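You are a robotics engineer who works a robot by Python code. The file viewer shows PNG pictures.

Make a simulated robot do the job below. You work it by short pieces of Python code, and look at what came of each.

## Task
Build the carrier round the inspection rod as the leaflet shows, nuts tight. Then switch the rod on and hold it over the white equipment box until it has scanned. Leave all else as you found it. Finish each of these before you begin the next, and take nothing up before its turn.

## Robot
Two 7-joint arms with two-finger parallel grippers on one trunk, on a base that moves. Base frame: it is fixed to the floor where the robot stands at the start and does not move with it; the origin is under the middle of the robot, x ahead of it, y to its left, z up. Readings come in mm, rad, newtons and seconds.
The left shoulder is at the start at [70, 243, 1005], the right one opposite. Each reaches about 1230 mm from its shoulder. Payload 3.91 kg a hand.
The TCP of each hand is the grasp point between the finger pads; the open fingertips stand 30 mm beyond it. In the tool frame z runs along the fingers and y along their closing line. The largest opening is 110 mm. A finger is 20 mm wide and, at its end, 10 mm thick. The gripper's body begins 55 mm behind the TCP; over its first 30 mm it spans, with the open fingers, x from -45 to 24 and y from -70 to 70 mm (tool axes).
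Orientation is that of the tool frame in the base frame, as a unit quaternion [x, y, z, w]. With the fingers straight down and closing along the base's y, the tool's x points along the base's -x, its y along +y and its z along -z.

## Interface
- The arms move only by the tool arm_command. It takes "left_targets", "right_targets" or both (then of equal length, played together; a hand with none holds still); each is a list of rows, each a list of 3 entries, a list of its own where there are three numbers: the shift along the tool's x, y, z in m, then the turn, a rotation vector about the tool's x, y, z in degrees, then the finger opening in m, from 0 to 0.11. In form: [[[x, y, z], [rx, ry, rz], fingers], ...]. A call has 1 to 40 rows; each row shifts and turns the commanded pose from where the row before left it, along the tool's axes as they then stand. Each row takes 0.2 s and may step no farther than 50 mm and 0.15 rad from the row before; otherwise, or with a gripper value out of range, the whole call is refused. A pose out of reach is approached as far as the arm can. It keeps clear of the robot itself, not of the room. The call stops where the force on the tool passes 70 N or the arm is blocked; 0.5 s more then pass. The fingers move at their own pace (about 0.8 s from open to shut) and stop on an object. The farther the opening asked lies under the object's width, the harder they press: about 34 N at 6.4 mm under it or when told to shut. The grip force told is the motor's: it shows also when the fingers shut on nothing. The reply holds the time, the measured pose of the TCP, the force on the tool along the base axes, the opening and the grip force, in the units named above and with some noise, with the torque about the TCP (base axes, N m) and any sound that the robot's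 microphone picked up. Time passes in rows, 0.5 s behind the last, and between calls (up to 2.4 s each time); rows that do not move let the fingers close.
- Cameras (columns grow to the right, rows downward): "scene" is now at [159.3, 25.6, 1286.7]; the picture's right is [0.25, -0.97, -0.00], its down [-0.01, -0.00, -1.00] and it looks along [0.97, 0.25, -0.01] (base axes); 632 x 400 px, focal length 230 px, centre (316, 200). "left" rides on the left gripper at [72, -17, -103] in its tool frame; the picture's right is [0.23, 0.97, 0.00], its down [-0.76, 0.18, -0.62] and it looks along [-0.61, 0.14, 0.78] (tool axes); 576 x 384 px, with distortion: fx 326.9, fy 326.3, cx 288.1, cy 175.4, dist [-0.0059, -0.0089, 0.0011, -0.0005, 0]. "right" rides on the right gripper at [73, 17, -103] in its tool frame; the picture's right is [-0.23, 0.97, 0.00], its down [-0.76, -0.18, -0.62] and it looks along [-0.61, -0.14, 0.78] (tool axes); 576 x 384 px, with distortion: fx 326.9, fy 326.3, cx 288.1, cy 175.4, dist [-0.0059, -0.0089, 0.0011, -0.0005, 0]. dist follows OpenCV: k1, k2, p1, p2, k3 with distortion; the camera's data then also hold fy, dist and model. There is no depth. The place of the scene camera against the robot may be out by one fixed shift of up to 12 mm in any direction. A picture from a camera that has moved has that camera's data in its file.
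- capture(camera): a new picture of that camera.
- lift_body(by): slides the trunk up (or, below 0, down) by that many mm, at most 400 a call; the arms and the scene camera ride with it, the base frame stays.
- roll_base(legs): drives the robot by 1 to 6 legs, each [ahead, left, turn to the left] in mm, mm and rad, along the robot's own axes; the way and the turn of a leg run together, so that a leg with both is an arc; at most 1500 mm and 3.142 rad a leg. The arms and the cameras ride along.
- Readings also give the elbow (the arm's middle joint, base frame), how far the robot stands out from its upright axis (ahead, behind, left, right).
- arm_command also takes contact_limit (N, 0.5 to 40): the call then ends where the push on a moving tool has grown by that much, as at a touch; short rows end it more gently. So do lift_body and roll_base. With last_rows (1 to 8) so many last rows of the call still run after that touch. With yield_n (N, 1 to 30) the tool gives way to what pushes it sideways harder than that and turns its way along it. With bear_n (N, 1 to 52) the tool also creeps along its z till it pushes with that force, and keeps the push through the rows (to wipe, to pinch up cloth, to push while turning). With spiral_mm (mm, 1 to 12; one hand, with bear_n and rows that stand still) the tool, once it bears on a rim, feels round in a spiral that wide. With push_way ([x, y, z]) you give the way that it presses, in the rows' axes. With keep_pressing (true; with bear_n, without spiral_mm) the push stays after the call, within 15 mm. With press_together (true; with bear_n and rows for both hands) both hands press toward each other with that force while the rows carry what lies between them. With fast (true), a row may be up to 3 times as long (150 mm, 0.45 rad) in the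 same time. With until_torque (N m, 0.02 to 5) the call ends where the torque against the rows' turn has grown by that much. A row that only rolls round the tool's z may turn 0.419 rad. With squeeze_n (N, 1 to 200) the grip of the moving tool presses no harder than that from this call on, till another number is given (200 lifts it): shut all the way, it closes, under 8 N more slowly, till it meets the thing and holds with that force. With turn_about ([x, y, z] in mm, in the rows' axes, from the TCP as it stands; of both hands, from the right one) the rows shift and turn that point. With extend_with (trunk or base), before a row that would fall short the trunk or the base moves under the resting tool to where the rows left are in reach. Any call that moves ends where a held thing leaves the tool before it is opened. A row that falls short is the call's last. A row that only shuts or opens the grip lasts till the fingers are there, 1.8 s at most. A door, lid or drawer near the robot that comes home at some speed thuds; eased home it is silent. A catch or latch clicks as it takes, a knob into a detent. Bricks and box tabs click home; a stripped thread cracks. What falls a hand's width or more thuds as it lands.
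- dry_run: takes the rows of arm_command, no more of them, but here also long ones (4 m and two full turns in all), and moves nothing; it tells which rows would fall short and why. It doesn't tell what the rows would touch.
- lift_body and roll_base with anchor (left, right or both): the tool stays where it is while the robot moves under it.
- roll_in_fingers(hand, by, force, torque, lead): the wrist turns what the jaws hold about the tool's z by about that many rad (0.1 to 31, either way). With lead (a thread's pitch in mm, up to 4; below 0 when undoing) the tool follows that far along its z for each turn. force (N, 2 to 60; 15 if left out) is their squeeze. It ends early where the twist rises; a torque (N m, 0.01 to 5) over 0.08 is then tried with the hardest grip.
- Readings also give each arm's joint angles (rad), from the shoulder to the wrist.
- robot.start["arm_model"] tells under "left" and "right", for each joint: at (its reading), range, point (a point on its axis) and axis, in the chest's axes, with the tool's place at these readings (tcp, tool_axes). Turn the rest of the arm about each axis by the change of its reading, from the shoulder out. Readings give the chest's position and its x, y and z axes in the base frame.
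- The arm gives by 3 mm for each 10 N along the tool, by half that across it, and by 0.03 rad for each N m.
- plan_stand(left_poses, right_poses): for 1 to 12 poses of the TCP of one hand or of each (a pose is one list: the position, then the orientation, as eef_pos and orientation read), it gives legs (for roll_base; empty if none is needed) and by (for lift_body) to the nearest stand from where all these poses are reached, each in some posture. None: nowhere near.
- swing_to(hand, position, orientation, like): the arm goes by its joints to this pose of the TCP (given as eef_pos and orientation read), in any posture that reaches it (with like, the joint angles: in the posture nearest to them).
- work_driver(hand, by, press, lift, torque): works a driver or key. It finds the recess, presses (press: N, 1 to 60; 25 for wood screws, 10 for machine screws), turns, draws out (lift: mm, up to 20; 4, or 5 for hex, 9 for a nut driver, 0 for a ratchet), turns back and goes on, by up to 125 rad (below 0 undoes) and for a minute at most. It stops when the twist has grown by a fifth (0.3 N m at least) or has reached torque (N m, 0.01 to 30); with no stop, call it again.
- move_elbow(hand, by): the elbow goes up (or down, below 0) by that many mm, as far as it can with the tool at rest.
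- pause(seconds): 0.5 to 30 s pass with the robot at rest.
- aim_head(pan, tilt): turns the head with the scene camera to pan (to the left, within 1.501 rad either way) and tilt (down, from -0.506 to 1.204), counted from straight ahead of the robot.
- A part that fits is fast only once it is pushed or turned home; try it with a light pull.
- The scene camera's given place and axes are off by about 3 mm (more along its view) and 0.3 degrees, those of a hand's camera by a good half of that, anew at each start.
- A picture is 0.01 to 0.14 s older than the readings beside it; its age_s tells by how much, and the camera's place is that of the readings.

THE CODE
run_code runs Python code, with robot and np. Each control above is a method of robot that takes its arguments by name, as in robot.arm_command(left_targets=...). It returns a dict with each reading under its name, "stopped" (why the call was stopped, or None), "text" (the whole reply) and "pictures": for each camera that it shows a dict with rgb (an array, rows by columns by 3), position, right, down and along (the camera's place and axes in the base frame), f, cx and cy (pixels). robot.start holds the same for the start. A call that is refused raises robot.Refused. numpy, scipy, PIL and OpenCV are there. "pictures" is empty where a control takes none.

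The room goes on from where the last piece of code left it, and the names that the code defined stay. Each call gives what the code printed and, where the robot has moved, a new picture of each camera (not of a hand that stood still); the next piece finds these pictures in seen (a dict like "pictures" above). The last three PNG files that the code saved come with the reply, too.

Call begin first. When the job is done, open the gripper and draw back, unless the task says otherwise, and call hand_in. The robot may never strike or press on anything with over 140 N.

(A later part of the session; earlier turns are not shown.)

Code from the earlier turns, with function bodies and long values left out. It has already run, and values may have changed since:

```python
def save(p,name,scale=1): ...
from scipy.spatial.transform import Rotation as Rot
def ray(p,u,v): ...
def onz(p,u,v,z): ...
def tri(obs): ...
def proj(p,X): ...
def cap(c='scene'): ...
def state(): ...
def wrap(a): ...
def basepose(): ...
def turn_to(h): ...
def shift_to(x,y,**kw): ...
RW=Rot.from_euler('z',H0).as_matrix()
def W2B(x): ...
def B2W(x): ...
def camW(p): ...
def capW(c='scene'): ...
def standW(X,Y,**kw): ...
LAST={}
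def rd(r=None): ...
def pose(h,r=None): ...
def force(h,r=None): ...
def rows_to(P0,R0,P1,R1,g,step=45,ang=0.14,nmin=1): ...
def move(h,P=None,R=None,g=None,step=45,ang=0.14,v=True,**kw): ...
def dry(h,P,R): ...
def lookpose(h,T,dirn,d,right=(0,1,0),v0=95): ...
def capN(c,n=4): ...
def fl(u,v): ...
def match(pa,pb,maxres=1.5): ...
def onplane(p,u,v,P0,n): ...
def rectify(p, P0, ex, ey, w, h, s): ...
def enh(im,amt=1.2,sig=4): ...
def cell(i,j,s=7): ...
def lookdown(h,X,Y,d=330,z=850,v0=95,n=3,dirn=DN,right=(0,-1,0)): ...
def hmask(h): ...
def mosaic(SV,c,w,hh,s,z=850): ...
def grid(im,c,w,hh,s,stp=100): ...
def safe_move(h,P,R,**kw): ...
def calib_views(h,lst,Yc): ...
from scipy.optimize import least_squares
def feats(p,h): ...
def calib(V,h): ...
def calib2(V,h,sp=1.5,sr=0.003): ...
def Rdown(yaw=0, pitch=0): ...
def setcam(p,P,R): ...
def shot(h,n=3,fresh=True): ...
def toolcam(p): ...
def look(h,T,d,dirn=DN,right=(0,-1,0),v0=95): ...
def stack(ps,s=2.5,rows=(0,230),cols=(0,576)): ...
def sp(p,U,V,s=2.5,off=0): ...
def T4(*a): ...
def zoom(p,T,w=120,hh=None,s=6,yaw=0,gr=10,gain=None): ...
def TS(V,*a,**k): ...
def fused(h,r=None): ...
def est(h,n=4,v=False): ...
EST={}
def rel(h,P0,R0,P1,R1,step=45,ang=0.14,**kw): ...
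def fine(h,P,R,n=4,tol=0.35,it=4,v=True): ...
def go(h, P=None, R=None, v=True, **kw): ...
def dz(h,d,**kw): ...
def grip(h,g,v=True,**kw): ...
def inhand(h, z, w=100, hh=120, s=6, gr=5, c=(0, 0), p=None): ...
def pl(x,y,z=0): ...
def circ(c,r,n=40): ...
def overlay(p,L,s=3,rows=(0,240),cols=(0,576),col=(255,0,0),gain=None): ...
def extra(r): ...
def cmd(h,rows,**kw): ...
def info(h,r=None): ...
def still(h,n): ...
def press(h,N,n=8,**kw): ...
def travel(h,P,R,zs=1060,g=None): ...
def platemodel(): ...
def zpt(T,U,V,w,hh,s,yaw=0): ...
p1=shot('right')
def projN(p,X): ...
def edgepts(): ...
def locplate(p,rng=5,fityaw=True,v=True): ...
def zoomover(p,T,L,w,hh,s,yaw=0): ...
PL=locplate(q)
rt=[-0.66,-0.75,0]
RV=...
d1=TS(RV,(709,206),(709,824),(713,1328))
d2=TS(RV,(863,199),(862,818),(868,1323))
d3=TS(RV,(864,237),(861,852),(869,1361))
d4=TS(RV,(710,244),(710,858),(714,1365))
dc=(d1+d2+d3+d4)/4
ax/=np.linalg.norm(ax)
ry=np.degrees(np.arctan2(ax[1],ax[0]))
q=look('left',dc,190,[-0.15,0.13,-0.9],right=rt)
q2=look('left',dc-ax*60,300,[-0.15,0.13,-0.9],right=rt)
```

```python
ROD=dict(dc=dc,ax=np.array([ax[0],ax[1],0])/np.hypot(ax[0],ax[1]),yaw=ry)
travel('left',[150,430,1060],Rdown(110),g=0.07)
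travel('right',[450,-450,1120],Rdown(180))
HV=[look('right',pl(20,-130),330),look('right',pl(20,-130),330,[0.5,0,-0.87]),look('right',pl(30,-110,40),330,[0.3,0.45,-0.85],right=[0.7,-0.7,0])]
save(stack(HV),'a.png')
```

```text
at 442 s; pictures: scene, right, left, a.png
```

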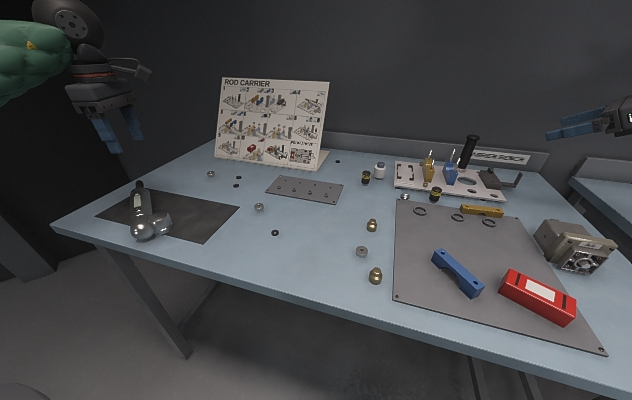

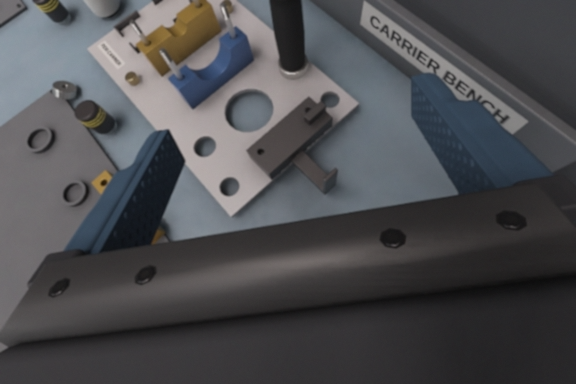

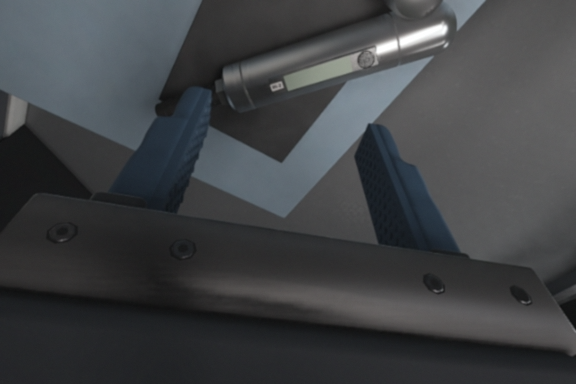

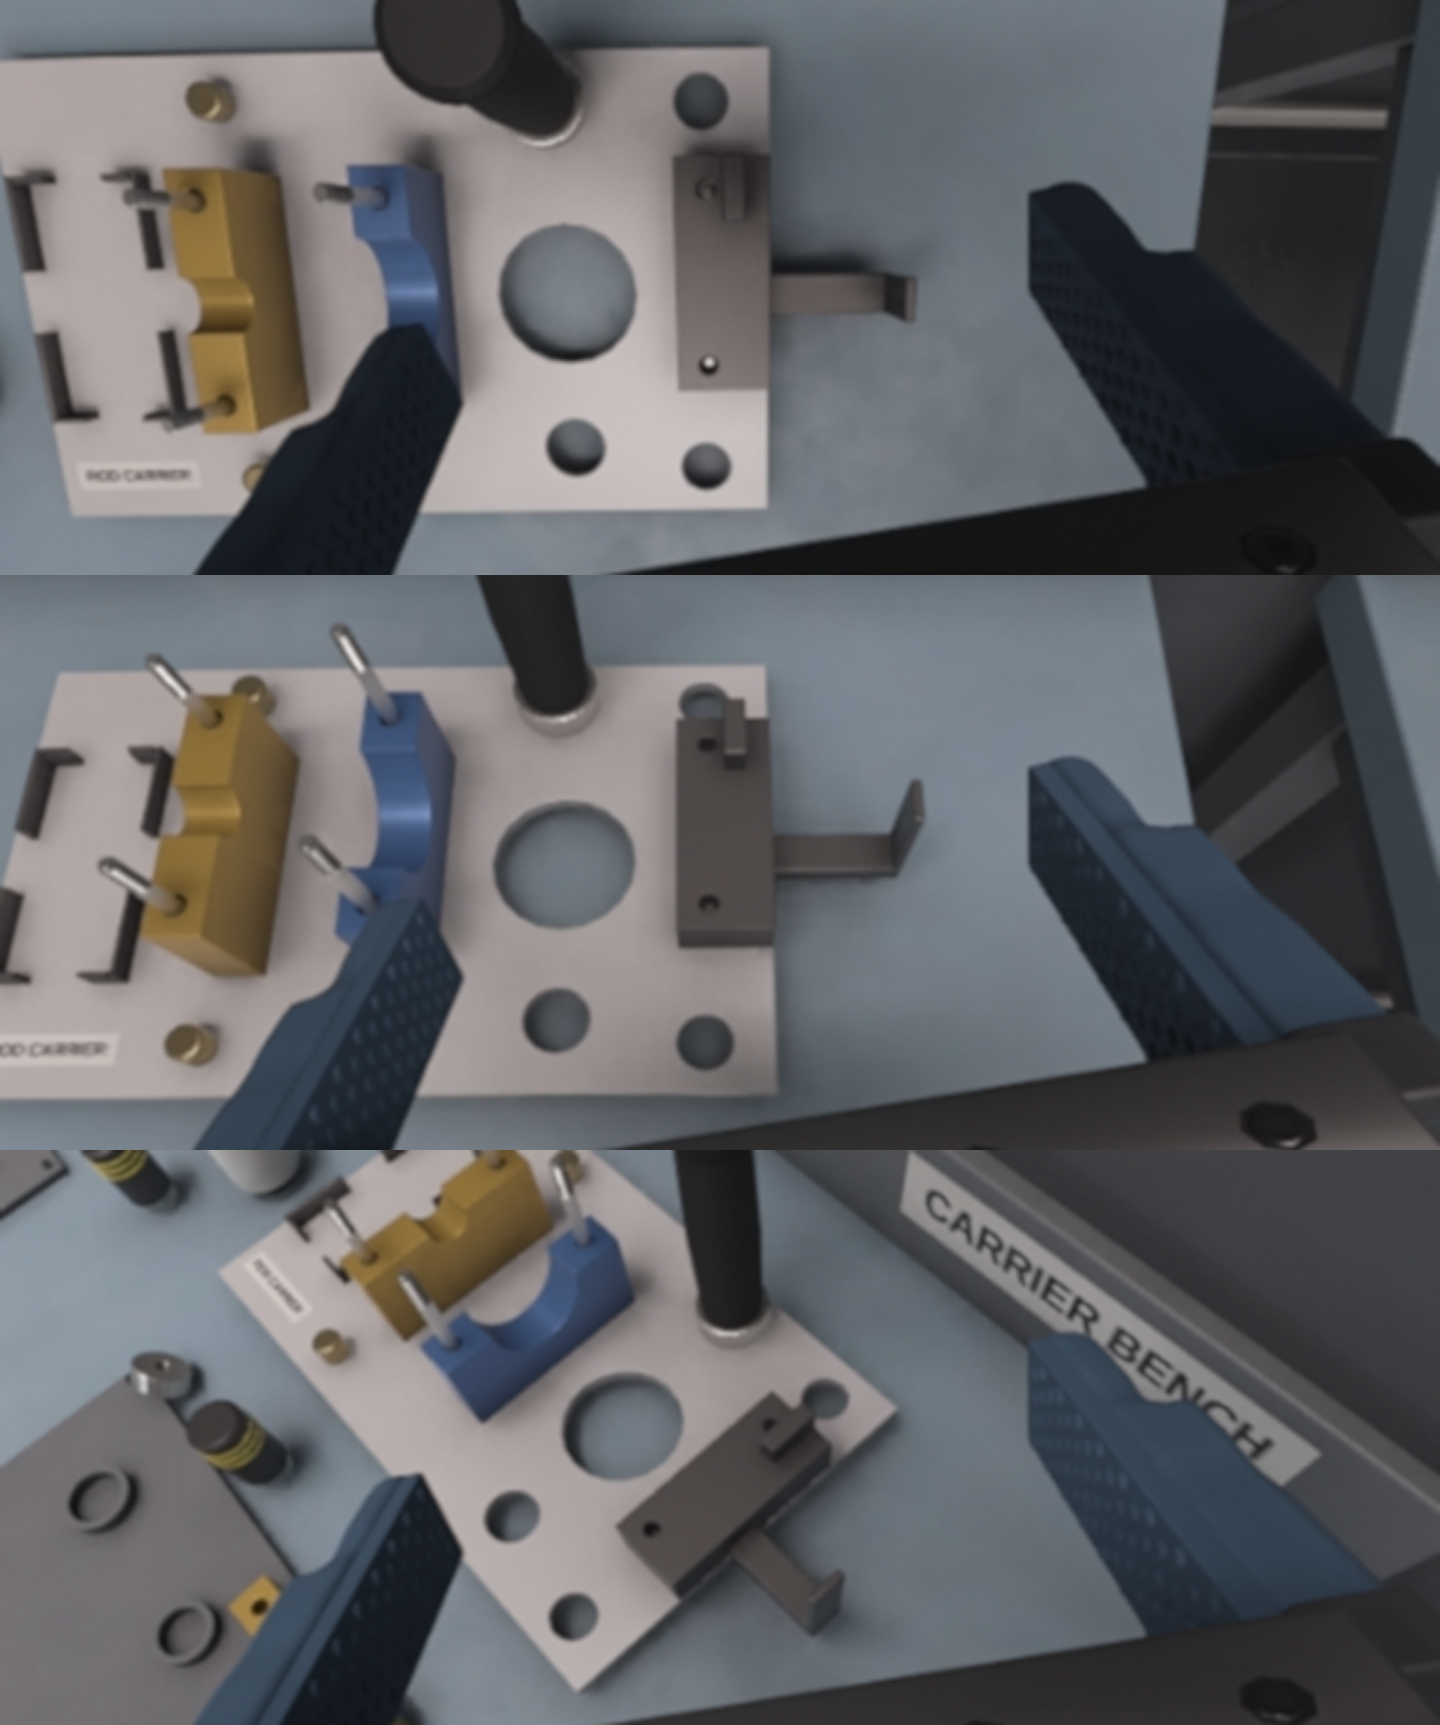

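```python
fits=[locplate(q) for q in HV];PL=dict(c=np.mean([f['c'] for f in fits],0),yaw=np.mean([f['yaw'] for f in fits]));print(PL)
def topl(X):
    a=np.radians(PL['yaw']);d=np.array(X)-PL['c'];return np.array([d[0]*np.cos(a)+d[1]*np.sin(a),-d[0]*np.sin(a)+d[1]*np.cos(a),d[2]]).round(1)
print('stop in',topl(TS(HV,(908,277),(914,780),(836,1570))));print('stop out',topl(TS(HV,(916,277),(921,780),(844,1575))))
print('lug out',topl(TS(HV,(745,220),(746,753),(780,1443))))
# handle top
a=sp(HV[0],441,25);b=(p1,250/3,140/3);print('handle top',tri([a,b]),topl(tri([a,b])[0]))
hb=TS(HV,(541,103),(558,706),(735,1316));print(topl(hb))
print('lip radius',np.linalg.norm(onz(*sp(HV[0],375,25),980)-onz(*sp(HV[0],523,35),980))/2)
travel('right',[250,-620,1120],Rdown(180))
Pg=ROD['dc']+ROD['ax']*36;Pg[2]=950;Rg=Rdown(180+ROD['yaw'])
travel('left',Pg,Rg,zs=1040,g=0.068);fine('left',Pg,Rg)
p=setcam(shot('left'),Pg,Rg);print(LAST['r']['left_joint angles'])
save(zoom(p,[Pg[0],Pg[1],897.3],120,160,5,ROD['yaw'],gr=5),'a.png')
```

```text
plate fit [-0.22 -0.4 ] 0.15 inl 208 / 229 nx 126 ny 83
plate fit [-0.29 -0.72] 0.12 inl 185 / 205 nx 111 ny 75
plate fit [ 0.16 -0.59] 0.05 inl 205 / 230 nx 121 ny 85
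{'c': array([ 534.17 , -331.491,  864.   ]), 'yaw': np.float64(0.3797093356043546)}
[ 542.6 -526.3  909.3] [0.6, 0.5, 0.7]
stop in [   7.2 -194.8   45.3]
[ 543.  -529.1  908.8] [0.2, 0.2, 0.2]
stop out [   7.5 -197.7   44.8]
[ 563.9 -470.6  896.2] [1.4, 1.7, 2.9]
lug out [  28.9 -139.3   32.2]
handle top (array([ 607.338, -393.356,  976.99 ]), [0.2, 0.2]) [ 72.8 -62.3 113. ]
[ 607.5 -394.2  863.4] [0.9, 1.0, 1.7]
[ 72.9 -63.2  -0.6]
lip radius 17.856872967502866
fine 1 [ 0.42 -0.77 -1.14] 0.22
[2.206, 1.737, -1.857, 2.255, -1.431, 1.885, -1.7]
at 456 s; pictures: scene, right, left, a.png
```

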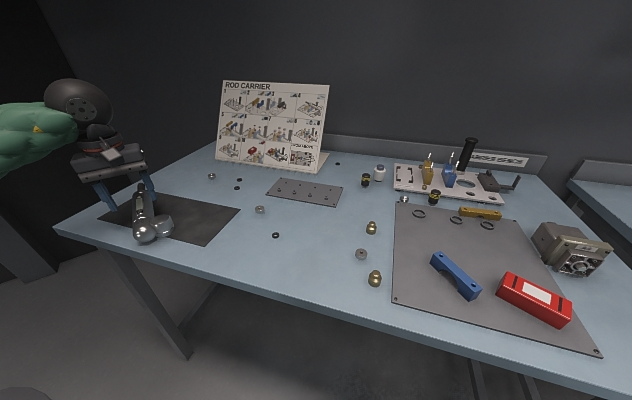

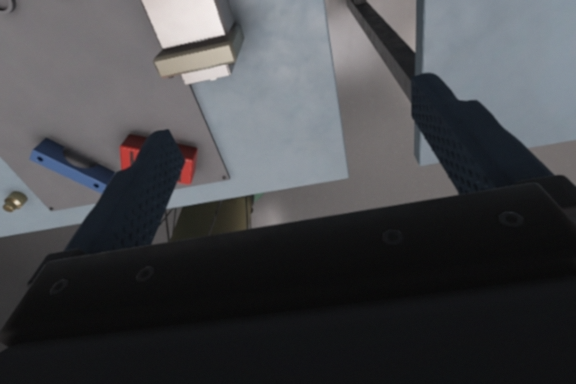

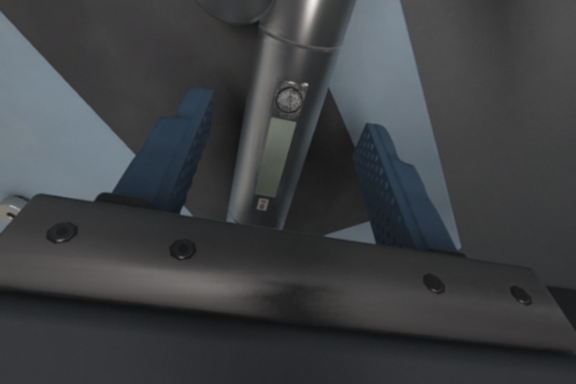

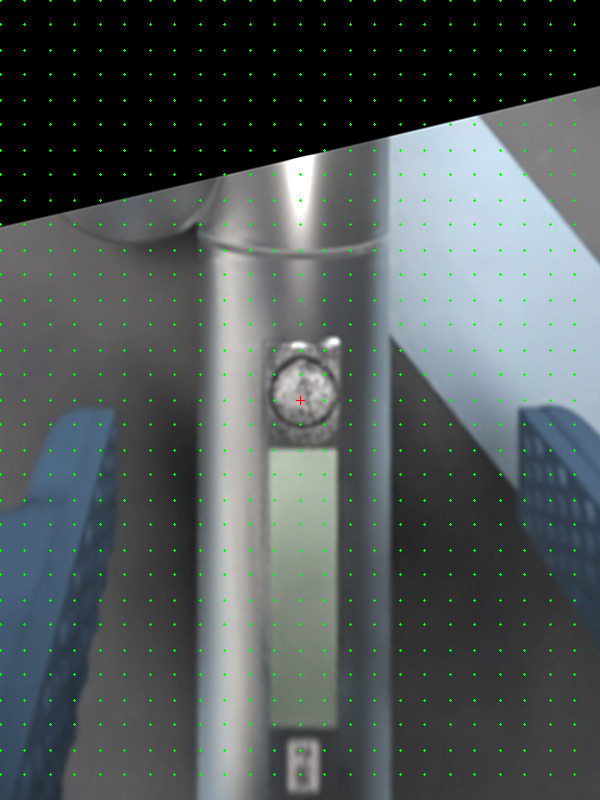

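```python
rt_=np.array([ROD['ax'][1],-ROD['ax'][0],0])
go('left',Pg+0.7*rt_+[0,0,-58],step=10,contact_limit=8)
grip('left',0.0);zg=fused('left')[0][2];print(zg);pa=shot('left')
dz('left',20,step=5);rd();info('left');pb=shot('left')
dz('left',50,step=10);rd(robot.pause(seconds=2));info('left');pc=shot('left');print(B2W(LAST['r']['left_elbow']))
save(np.hstack([inhand('left',zg-897.3,80,140,6,p=x) for x in(pa,pb,pc)]),'a.png')
```

```text
left P [ 90.1 410.5 891.4] z [ 0.006 -0.005 -1.   ] yaw 50.5 F [ 0.5 -0.5 -0.1] T [0.01 0.02 0.01] gap 68.0 gf 0.0 
left P [ 91.3 411.6 891.1] z [ 0.005 -0.004 -1.   ] yaw 50.5 F [-0.5 -0.4  0.5] T [-0.13  0.06  0.04] gap 43.4 gf 34.2 
890.0506172094406
left P [ 90.8 409.7 910.3] z [ 0.002 -0.005 -1.   ] yaw 50.6 F [-0.1 -0.6 -5. ] T [-0.05  0.09  0.02] gap 43.4 gf 33.7 
left P [ 90.4 409.9 910.2] z [ 0.002 -0.005 -1.   ] yaw 50.6 F [ 0.4 -0.2 -4.1] T [-0.05  0.07 -0.02] gap 43.4 gf 33.0 
left P [ 90.7 413.6 960.8] z [ 0.003 -0.008 -1.   ] yaw 50.6 F [ 0.5 -0.2 -3.9] T [-0.03  0.05  0.01] gap 43.4 gf 34.1 
left P [ 90.6 413.7 960.6] z [ 0.    -0.004 -1.   ] yaw 50.6 F [ 0.1  0.5 -3.6] T [-0.01  0.09  0.  ] gap 43.4 gf 33.4 
[-330.476  629.083  977.   ]
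at 467 s; pictures: scene, left, a.png
```

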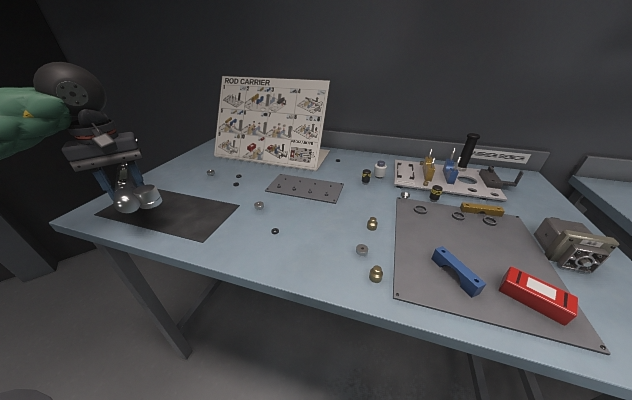

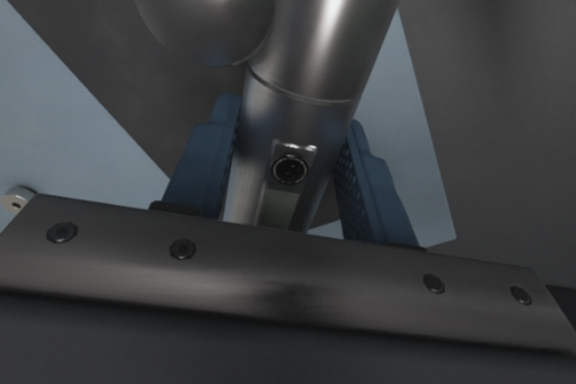

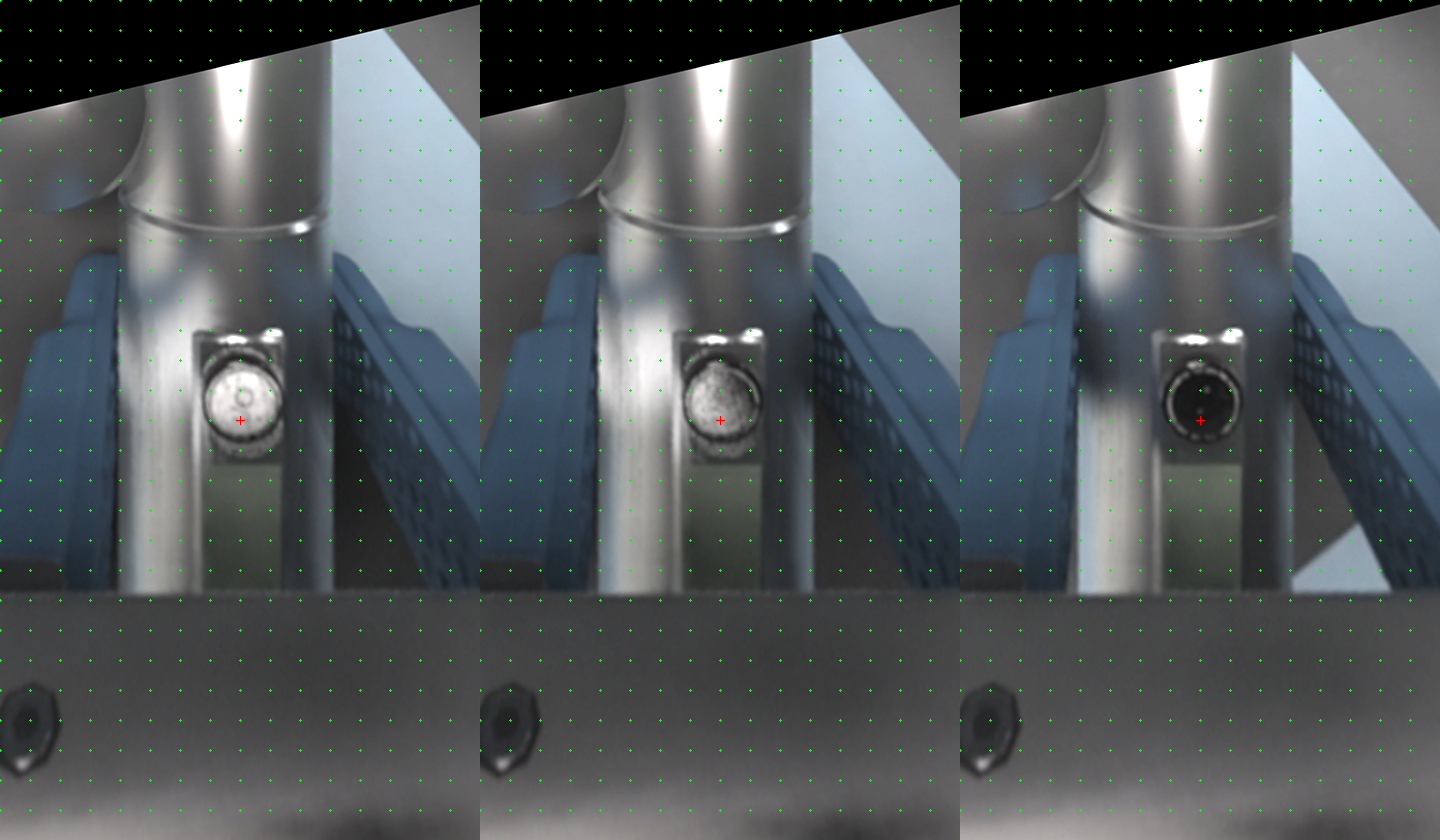

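```python
dz('left',110)
go('left',[200,250,1080],Rdown(70))
EST['right']=fused('right');go('right',[200,-560,1150],Rdown(180))
r=rd(standW(-370,-250));print(r['stopped'],B2W([*r['robot x, y, heading'][:2],0]),r['robot x, y, heading'])
rd(robot.aim_head(pan=-0.1,tilt=0.55))
Rp=Rdown(90+PL['yaw']);Pp=pl(0,-110.3);Pp[2]=1075
print(dry('left',Pp,Rp));print(dry('left',Pp-[0,0,150],Rp))
```

```text
left P [  90.5  410.6 1069.6] z [ 0.006 -0.007 -1.   ] yaw 50.6 F [ 0.  -0.4 -3.2] T [-0.03  0.06 -0.01] gap 43.4 gf 33.8 
left P [ 200.9  252.  1078.8] z [ 0.004 -0.001 -1.   ] yaw 69.9 F [ 0.1 -0.6 -3.4] T [-0.06  0.05 -0.01] gap 43.4 gf 34.1 
right P [ 200.4 -561.7 1151.2] z [ 0.  0. -1.] yaw -179.9 F [-0.1  0.2 -0.2] T [ 0.03 -0.01  0.01] gap 109.9 gf 0.1 
None [-370.317 -250.508    0.   ] [1088.0, -2384.1, -1.415]
left hand would fall short: row 9, 10, 11, 12, 13, 14, 15, 16 (row 9: joint 1, 2 at its end (1 is at the shoulder); short by 12.0 mm and 0.0 rad; another posture of the arm reaches the last pose; with extend_with the robot looks for a place from which the rows are in reach)
left hand would fall short: row 9, 10, 11, 12, 13, 14, 15, 16 (row 9: joint 1, 2 at its end (1 is at the shoulder); short by 5.0 mm and 0.0 rad; another posture of the arm reaches the last pose; with extend_with the robot looks for a place from which the rows are in reach)
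at 480 s; pictures: scene, right, left
```

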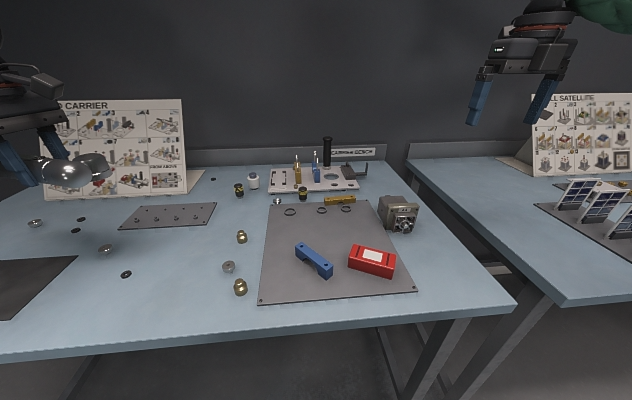

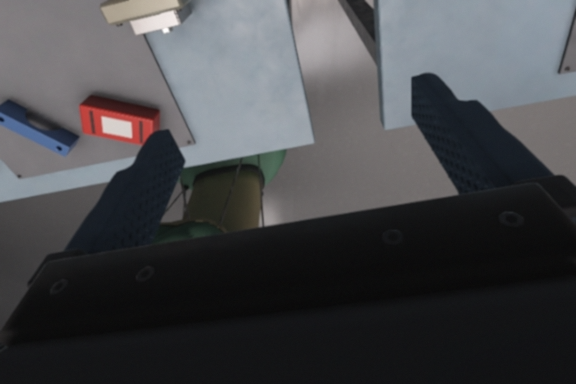

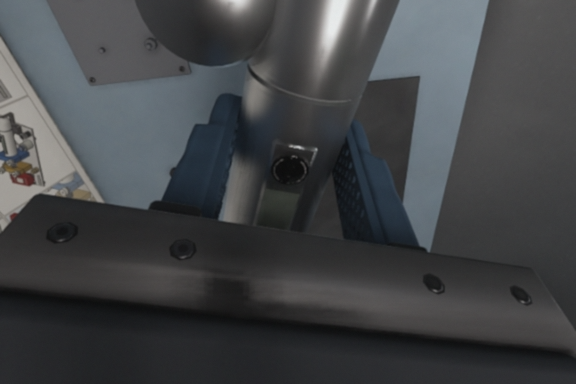

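```python
def jinfo(h): print(h,np.round(LAST['r'][h+'_joint angles'],2),'elbow',B2W(LAST['r'][h+'_elbow']).round())
rd();jinfo('left');jinfo('right')
for P in ([300,-100,1080],[400,-250,1080],[534,-250,1080],[300,-400,1080]):
    print(P,dry('left',P,Rp)[:150])
```

```text
left [-0.09  2.24  0.3   2.1  -0.91  1.37 -1.32] elbow [-235.  408. 1342.]
right [ 2.26  1.22 -1.67  2.01 -1.11  1.95  0.87] elbow [-131. -990. 1142.]
[300, -100, 1080] every row is in reach
[400, -250, 1080] left hand would fall short: row 9, 10 (row 9: joint 1, 2 at its end (1 is at the shoulder); short by 33.0 mm and 0.017 rad; another posture of the arm
[534, -250, 1080] left hand would fall short: row 9, 10, 11, 12 (row 9: joint 1, 2 at its end (1 is at the shoulder); short by 20.0 mm and 0.017 rad; another posture of
[300, -400, 1080] left hand would fall short: row 9, 10, 11, 12, 13 (row 9: joint 1, 2 at its end (1 is at the shoulder); short by 11.0 mm and 0.0 rad; another posture
at 480 s; pictures: scene
```

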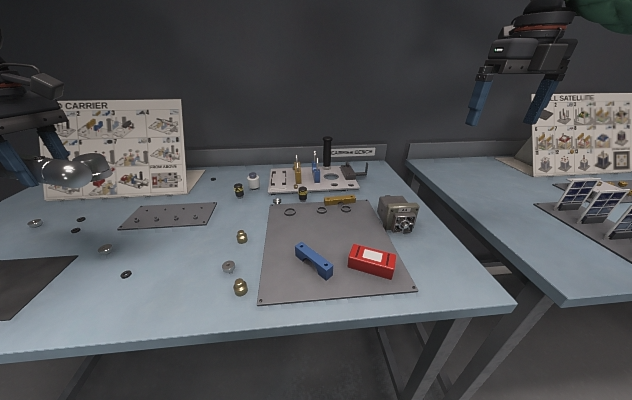

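```python
def quatB(R): return [float(x) for x in Rot.from_matrix(RW@R).as_quat()]
def swing(h,P,R,like=None):
    kw={} if like is None else dict(like=like)
    r=robot.swing_to(hand=h,position=[float(x) for x in W2B(P)],orientation=quatB(R),**kw);rd(r);extra(r);info(h);jinfo(h);EST[h]=fused(h);return r
EST['left']=fused('left');print(dry('left',[200,130,1170],Rp));go('left',[200,130,1170],Rp);jinfo('left')
swing('left',[200,60,1170],Rp,like=[2.4,0.9,-1.9,2.0,-1.0,1.7,-0.8])
print(dry('left',Pp,Rp));print(dry('left',Pp-[0,0,150],Rp))
```

```text
every row is in reach
left P [ 199.6  128.2 1170.2] z [-0.002  0.002 -1.   ] yaw 90.4 F [ 0.6  0.4 -4.7] T [-0.08  0.01 -0.01] gap 43.4 gf 33.6 
left [-0.06  2.33  0.38  2.   -0.78  1.47 -1.  ] elbow [-244.  375. 1384.]
Traceback (most recent call last):
  File "code54", line 7, in <module>
    swing('left',[200,60,1170],Rp,like=[2.4,0.9,-1.9,2.0,-1.0,1.7,-0.8])
    ~~~~~^^^^^^^^^^^^^^^^^^^^^^^^^^^^^^^^^^^^^^^^^^^^^^^^^^^^^^^^^^^^^^^
  File "code54", line 5, in swing
    r=robot.swing_to(hand=h,position=[float(x) for x in W2B(P)],orientation=quatB(R),**kw);rd(r);extra(r);info(h);jinfo(h);EST[h]=fused(h);return r
Refused: it found no way there; nothing moved
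at 482 s; pictures: scene, left
```

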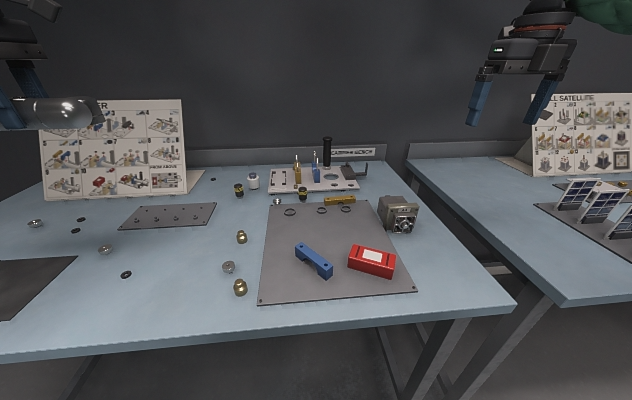

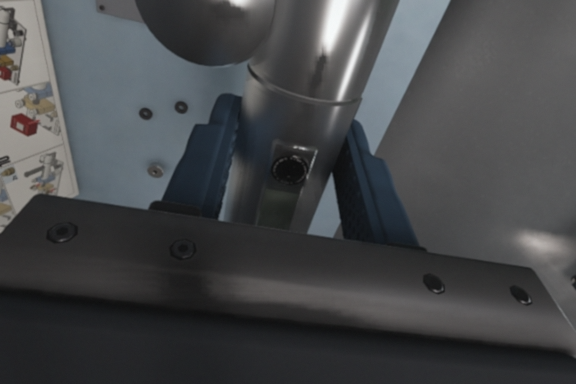

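```python
AM=robot.start['arm_model']
def fk(h,q,r=None):
    r=r or LAST['r'];m=AM[h];R=np.eye(3);t=np.zeros(3);pts=[]
    for i in range(7):
        a=np.array(m['axis'][i]);p=np.array(m['point'][i]);pts.append(R@p+t)
        Ri=Rot.from_rotvec(a/np.linalg.norm(a)*(q[i]-m['at'][i])).as_matrix()
        t=t+R@(p-Ri@p);R=R@Ri
    C=RW.T@np.array(r['chest axes']).T;c=B2W(r['chest position'])
    return c+C@(R@np.array(m['tcp'])+t),C@R@np.array(m['tool_axes']).T,[c+C@x for x in pts]
q0=np.array(LAST['r']['left_joint angles']);P_,R_,pts=fk('left',q0);print(P_,R_[:,2],pts[3],pose('left')[0])
def ik(h,P,R,like,w=0.5):
    lo,hi=np.array(AM[h]['range']).T;like=np.clip(like,lo+.01,hi-.01)
    def f(q):
        P_,R_,_=fk(h,q);return np.r_[P_-P,300*Rot.from_matrix(R_.T@R).as_rotvec(),w*(q-like)]
    s=least_squares(f,like,bounds=(lo,hi));return s.x,np.linalg.norm(s.fun[:6])
for P in ([100,330,1070],[100,300,1100],[130,280,1100]):
    qa,ea=ik('left',np.array(P),Rp,np.array([0,1.7,0.3,2.1,-1.2,1.7,-1]));qb,eb=ik('left',np.array(P),Rp,np.array([2.2,1.4,-1.9,2.1,-1.2,1.7,-1]))
    path=np.array([fk('left',qa+(qb-qa)*t)[0] for t in np.linspace(0,1,21)])
    print(P,qa.round(2),fk('left',qa)[2][3].round(),qb.round(2),fk('left',qb)[2][3].round(),round(ea,1),round(eb,1),(path-P).min(0).round(),(path-P).max(0).round())
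```

```text
[ 189.807  127.65  1175.062] [ 0.008  0.002 -1.   ] [-246.82   374.044 1385.336] [ 199.648  128.239 1170.2  ]
[100, 330, 1070] [ 0.54  1.92 -0.22  2.09 -1.14  1.71 -1.14] [-362.  503. 1176.] [ 1.13  1.63 -0.6   2.09 -1.26  2.01 -1.02] [-301.  533. 1039.] 0.0 0.0 [-10.  -0.  -7.] [ 0. 12.  0.]
[100, 300, 1100] [ 0.31  1.65  0.26  2.1  -1.19  2.01 -0.95] [-284.  530. 1067.] [ 2.97  1.52 -2.39  2.1  -1.21  2.01 -0.92] [-267.  530. 1054.] 0.0 16.2 [ -5. -10. -21.] [14. 11.  0.]
[130, 280, 1100] [ 0.11  1.78  0.35  2.07 -1.15  1.86 -0.97] [-282.  518. 1134.] [ 2.56  1.48 -2.01  2.08 -1.21  2.01 -0.9 ] [-244.  527. 1067.] 0.0 0.0 [-28.  -0. -39.] [ 1. 45. -0.]
at 482 s; pictures: none, as the robot has not moved
```

```python
Pa=np.array([140,300,1070.]);Pb=np.array([190,240,1080.])
print(dry('left',Pa,Rp));go('left',Pa,Rp);jinfo('left')
ez=B2W(LAST['r']['left_elbow'])[2]
r=rd(robot.move_elbow(hand='left',by=float(1090-ez)));extra(r);info('left');jinfo('left')
qa=np.array(LAST['r']['left_joint angles']);qb,eb=ik('left',Pb,Rp,np.array([2.3,1.3,-1.9,2.1,-1.2,1.7,-1]))
path=np.array([fk('left',qa+(qb-qa)*t)[0] for t in np.linspace(0,1,21)]);print(qb,eb,path.min(0),path.max(0))
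swing('left',Pb,Rp,like=[float(x) for x in qb])
print(dry('left',Pp,Rp));print(dry('left',Pp-[0,0,150],Rp))
```

```text
every row is in reach
left P [ 136.5  299.4 1071.5] z [ 0.  0. -1.] yaw 90.4 F [-0.2 -0.3 -4.4] T [-0.09  0.01  0.03] gap 43.4 gf 33.8 
left [ 0.31  2.01 -0.05  2.08 -1.07  1.59 -1.13] elbow [-334.  477. 1233.]
left P [ 136.7  299.3 1071.6] z [ 0.  0. -1.] yaw 90.4 F [ 0.2  0.1 -3.1] T [-0.07  0.03  0.03] gap 43.4 gf 34.3 
left [ 0.18  1.7   0.28  2.09 -1.22  1.9  -0.98] elbow [-280.  529. 1088.]
[ 2.357  1.366 -1.903  2.031 -1.228  1.895 -0.867] 0.00019231568519878522 [ 125.112  239.979 1034.044] [ 190.     312.852 1080.   ]
Traceback (most recent call last):
  File "code56", line 8, in <module>
    swing('left',Pb,Rp,like=[float(x) for x in qb])
    ~~~~~^^^^^^^^^^^^^^^^^^^^^^^^^^^^^^^^^^^^^^^^^^
  File "code54", line 5, in swing
    r=robot.swing_to(hand=h,position=[float(x) for x in W2B(P)],orientation=quatB(R),**kw);rd(r);extra(r);info(h);jinfo(h);EST[h]=fused(h);return r
Refused: it found no way there; nothing moved
at 486 s; pictures: scene, left
```

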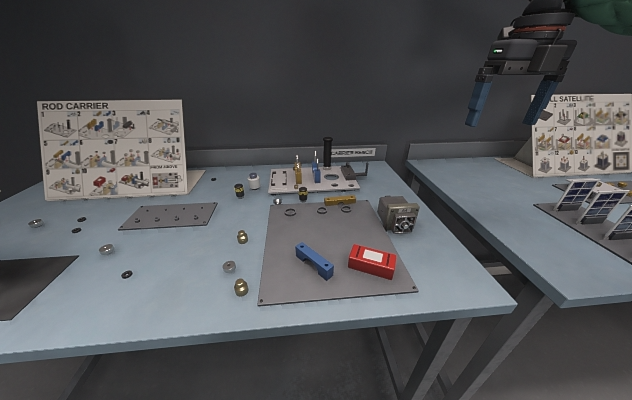

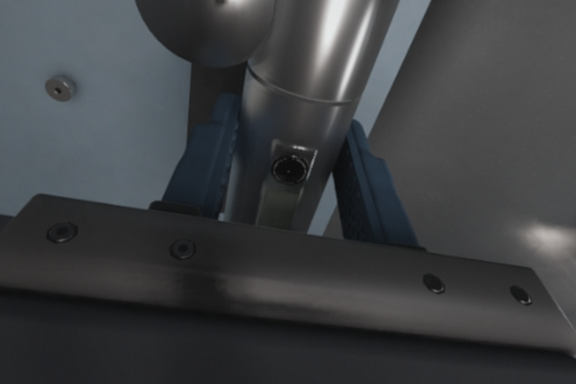

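```python
r=rd(robot.lift_body(by=120,anchor='left'));extra(r);info('left');jinfo('left')
for k in range(2):
    ez=B2W(LAST['r']['left_elbow'])[2]
    r=rd(robot.move_elbow(hand='left',by=float(1020-ez)));extra(r);info('left');jinfo('left')
    if abs(B2W(LAST['r']['left_elbow'])[2]-1020)<20: break
print(dry('left',Pp,Rp));print(dry('left',Pp-[0,0,150],Rp))
```

```text
left P [ 136.9  298.9 1071.4] z [-0.002  0.    -1.   ] yaw 90.4 F [ 0.   0.1 -5.1] T [-0.07  0.   -0.01] gap 43.4 gf 33.8 
left [ 0.12  1.39  0.31  2.18 -1.48  2.03 -0.95] elbow [-253.  525. 1040.]
left P [ 136.4  298.7 1071.5] z [ 0.  0. -1.] yaw 90.4 F [ 0.   0.9 -4.7] T [-0.05 -0.    0.01] gap 43.4 gf 33.6 
left [ 0.12  1.39  0.32  2.18 -1.48  2.03 -0.95] elbow [-255.  526. 1039.]
left hand would fall short: row 13, 14, 15, 16, 17, 18, 19 (row 13: joint 1, 2 at its end (1 is at the shoulder); short by 40.0 mm and 0.0 rad; another posture of the arm reaches the last pose; with extend_with the robot looks for a place from which the rows are in reach)
left hand would fall short: row 12, 13, 14, 15, 16, 17, 18, 19 (row 12: joint 1, 2 at its end (1 is at the shoulder); short by 11.0 mm and 0.0 rad; another posture of the arm reaches the last pose; with extend_with the robot looks for a place from which the rows are in reach)
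at 489 s; pictures: scene, right
```

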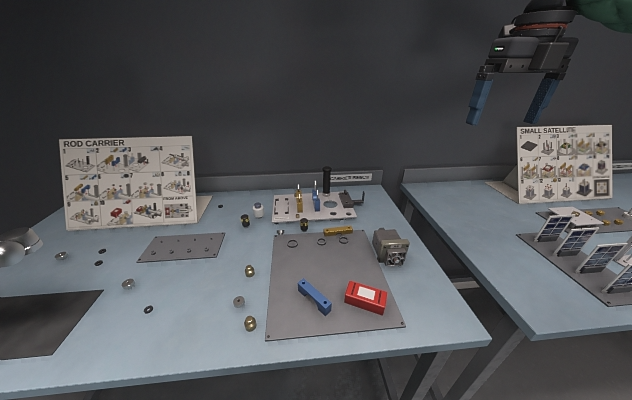

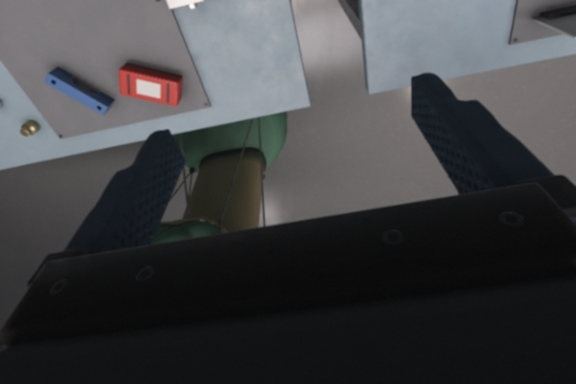

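```python
EST['left']=fused('left')
for P in ([180,240,1060],[230,160,1060],[280,60,1060]):
    t=dry('left',P,Rp);print(t[:120])
    if 'every row' not in t: break
    go('left',P,Rp);jinfo('left')
    if LAST['r']['left_joint angles'][1]>1.5: break
print(dry('left',Pp,Rp));print(dry('left',Pp-[0,0,150],Rp))
```

```text
every row is in reach
left P [ 179.6  238.5 1061.6] z [-0.002  0.002 -1.   ] yaw 90.4 F [ 0.2  0.8 -3.7] T [-0.08  0.02 -0.01] gap 43.4 gf 34.1 
left [-0.11  1.83  0.24  2.18 -1.29  1.52 -0.92] elbow [-247.  513. 1267.]
left hand would fall short: row 11, 12, 13, 14, 15, 16, 17, 18 (row 11: joint 1, 2 at its end (1 is at the shoulder); short by 5.0 mm and 0.0 rad; another posture of the arm reaches the last pose; with extend_with the robot looks for a place from which the rows are in reach)
left hand would fall short: row 11, 12, 13, 14, 15, 16, 17, 18 (row 11: joint 1, 2 at its end (1 is at the shoulder); short by 21.0 mm and 0.0 rad; another posture of the arm reaches the last pose; with extend_with the robot looks for a place from which the rows are in reach)
at 490 s; pictures: scene, left
```

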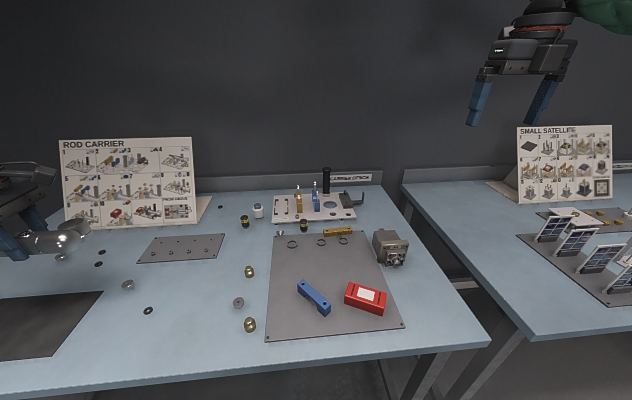

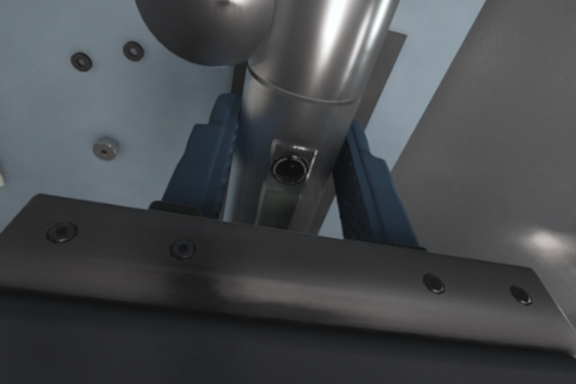

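```python
go('left',[137,299,1060],Rp);jinfo('left')
r=rd(robot.lift_body(by=280,anchor='left'));extra(r);info('left');jinfo('left')
EST['left']=fused('left')
for P in ([200,200,1060],[280,60,1060],[330,-80,1060]):
    t=dry('left',P,Rp);print(t[:120])
    if 'every row' not in t or LAST['r']['left_joint angles'][1]>1.5: break
    go('left',P,Rp);jinfo('left')
print(dry('left',Pp,Rp));print(dry('left',Pp-[0,0,150],Rp))
```

```text
left P [ 137.5  299.2 1060. ] z [ 0.  0. -1.] yaw 90.4 F [-0.  -0.1 -3.7] T [-0.04  0.05  0.01] gap 43.4 gf 34.1 
left [ 0.07  1.36  0.34  2.19 -1.51  2.02 -0.96] elbow [-258.  525. 1035.]
left P [ 138.4  298.  1060.3] z [-0.002  0.    -1.   ] yaw 90.4 F [ 0.5  0.  -4.3] T [-0.07  0.05 -0.04] gap 43.4 gf 33.7 
left [-0.26  1.09  0.23  2.17 -2.    1.78 -1.13] elbow [-331.  475. 1164.]
every row is in reach
left P [ 199.8  200.7 1062.7] z [-0.002  0.    -1.   ] yaw 90.4 F [ 0.5 -1.2 -4. ] T [-0.1   0.03  0.01] gap 43.4 gf 33.8 
left [ 0.16  1.07 -0.22  2.16 -2.01  1.8  -0.93] elbow [-221.  461. 1157.]
every row is in reach
left P [ 278.3   61.  1058.1] z [-0.002  0.002 -1.   ] yaw 90.4 F [-0.2 -0.9 -4.1] T [-0.08  0.05  0.01] gap 43.4 gf 33.7 
left [ 0.64  0.93 -0.74  2.07 -2.02  1.8  -0.7 ] elbow [ -75.  410. 1152.]
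every row is in reach
left P [ 329.9  -80.2 1059.3] z [-0.002  0.002 -1.   ] yaw 90.4 F [-0.6  0.1 -4.2] T [-0.04  0.03  0.  ] gap 43.4 gf 33.8 
left [ 0.9   0.73 -1.03  1.96 -2.01  1.78 -0.52] elbow [  42.  328. 1162.]
every row is in reach
every row is in reach
at 501 s; pictures: scene, right, left
```

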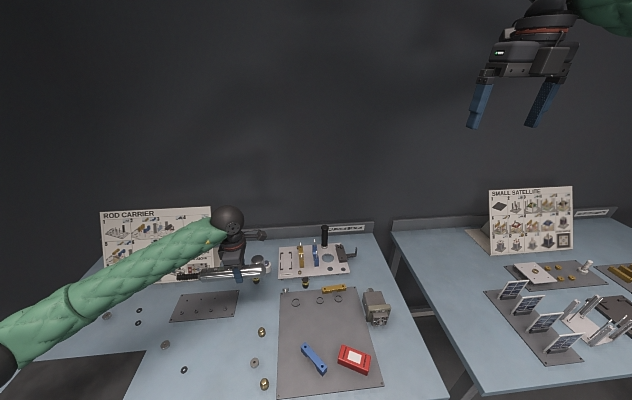

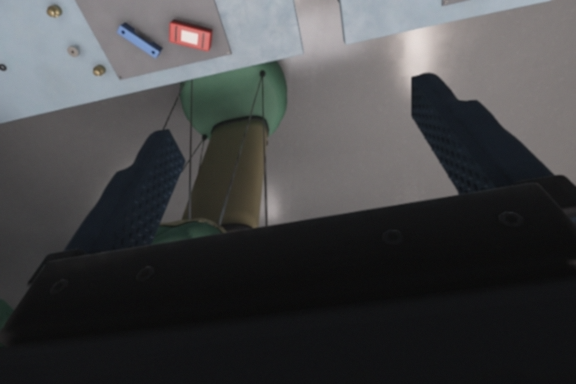

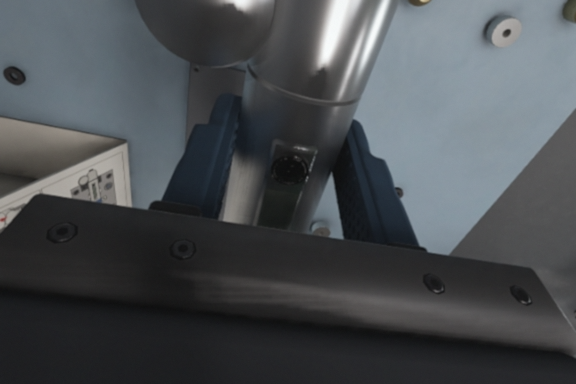

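```python
r=rd(robot.lift_body(by=-320,anchor='left'));extra(r);info('left');jinfo('left');jinfo('right');info('right')
Pp=pl(0,-110.3);Pp[2]=1060
travel('left',Pp,Rp,zs=1075);jinfo('left')
Pp[2]=1000;go('left',Pp,step=8,contact_limit=6);fine('left',Pp,Rp)
p=setcam(shot('left'),Pp,Rp);locplate(p);save(overlay(p,platemodel()),'a.png')
```

```text
left P [ 330.3  -79.6 1060.1] z [-0.002  0.002 -1.   ] yaw 90.4 F [-0.9  0.6 -4.3] T [-0.07 -0.01 -0.02] gap 43.4 gf 33.3 
left [ 1.4   0.73 -1.02  1.95 -1.54  2.02 -0.37] elbow [ 124.  328. 1041.]
right [ 2.24  1.23 -1.66  2.02 -1.11  1.94  0.87] elbow [-133. -990. 1225.]
right P [ 199.6 -663.1 1229.6] z [ 0.     0.003 -1.   ] yaw -179.9 F [ 0.2 -0.3 -0.4] T [-0.01  0.01  0.02] gap 109.9 gf 0.2 
left [ 1.73  0.02 -1.49  1.01 -1.48  1.72 -0.55] elbow [ 231.  -37. 1180.]
left P [ 536.7 -439.4 1000. ] z [-0.004 -0.002 -1.   ] yaw 90.4 F [ 0.5  0.3 -4.7] T [-0.04  0.05  0.01] gap 43.4 gf 33.9 
fine 1 [-0.41  0.23 -1.26] 0.21
plate fit [-1.62 -0.47] 0.03 inl 47 / 60 nx 31 ny 16
at 522 s; pictures: scene, right, left, a.png
```

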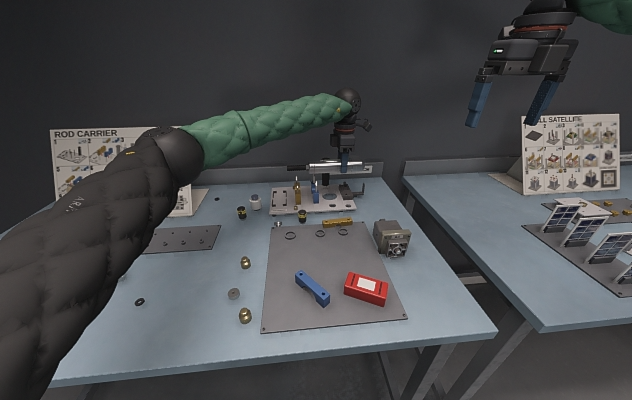

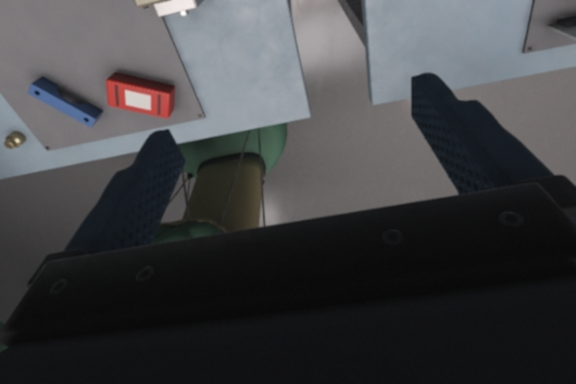

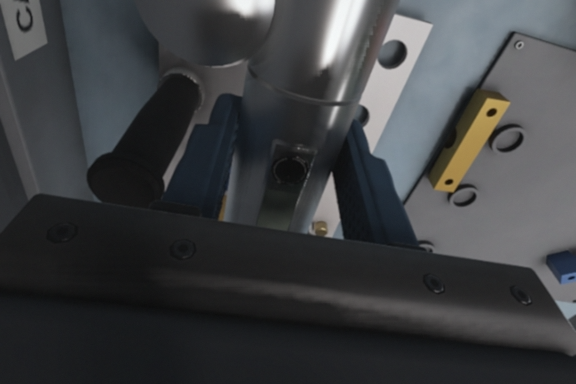

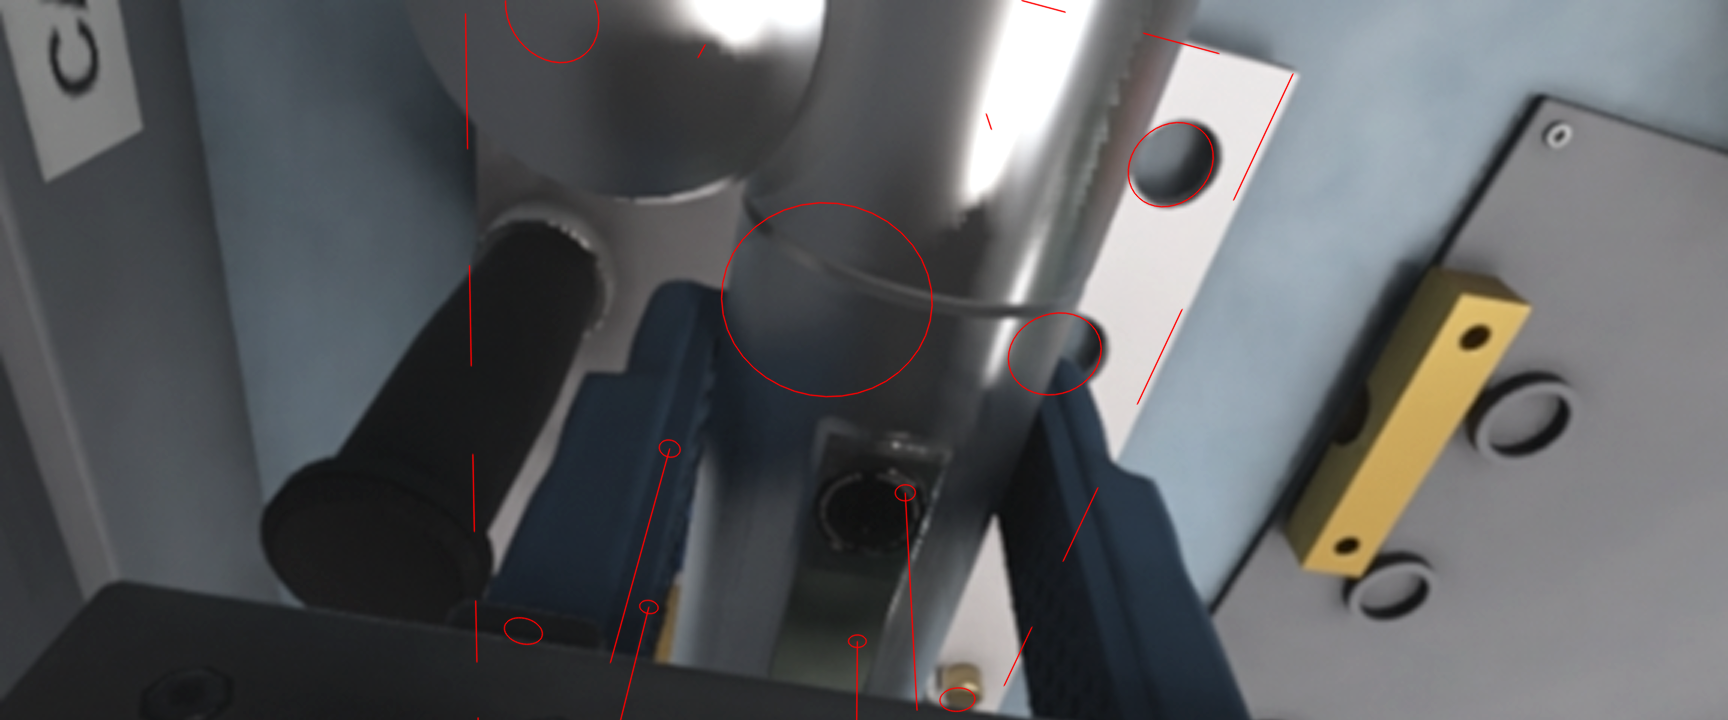

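```python
go('left',EST['left'][0]+[-1.6,-0.5,0])
travel('right',[250,-600,1130],Rdown(180,30),zs=1130)
q=look('right',[534,-490,910],330,[0.72,0.1,-0.68]);jinfo('right')
r=dz('left',-45,step=5,contact_limit=5)
q=shot('right');p=shot('left');locplate(p,fityaw=False)
save(np.vstack([overlay(q,platemodel()),overlay(p,platemodel())]),'a.png')
```

```text
left P [ 533.2 -441.6  999.8] z [ 0.004  0.006 -1.   ] yaw 90.4 F [-0.3 -0.1 -4.7] T [-0.06 -0.    0.03] gap 43.4 gf 34.3 
right [ 1.8   1.13 -1.81  2.33 -2.79  1.08  1.35] elbow [ -48. -967. 1142.]
left P [ 534.  -441.2  954.4] z [ 0.004  0.006 -1.   ] yaw 90.4 F [-1.1  0.4 -5.1] T [-0.03  0.01 -0.01] gap 43.4 gf 34.2 
plate fit [-1.23  0.7 ] 0.0 inl 55 / 71 nx 35 ny 20
at 531 s; pictures: scene, right, left, a.png
```

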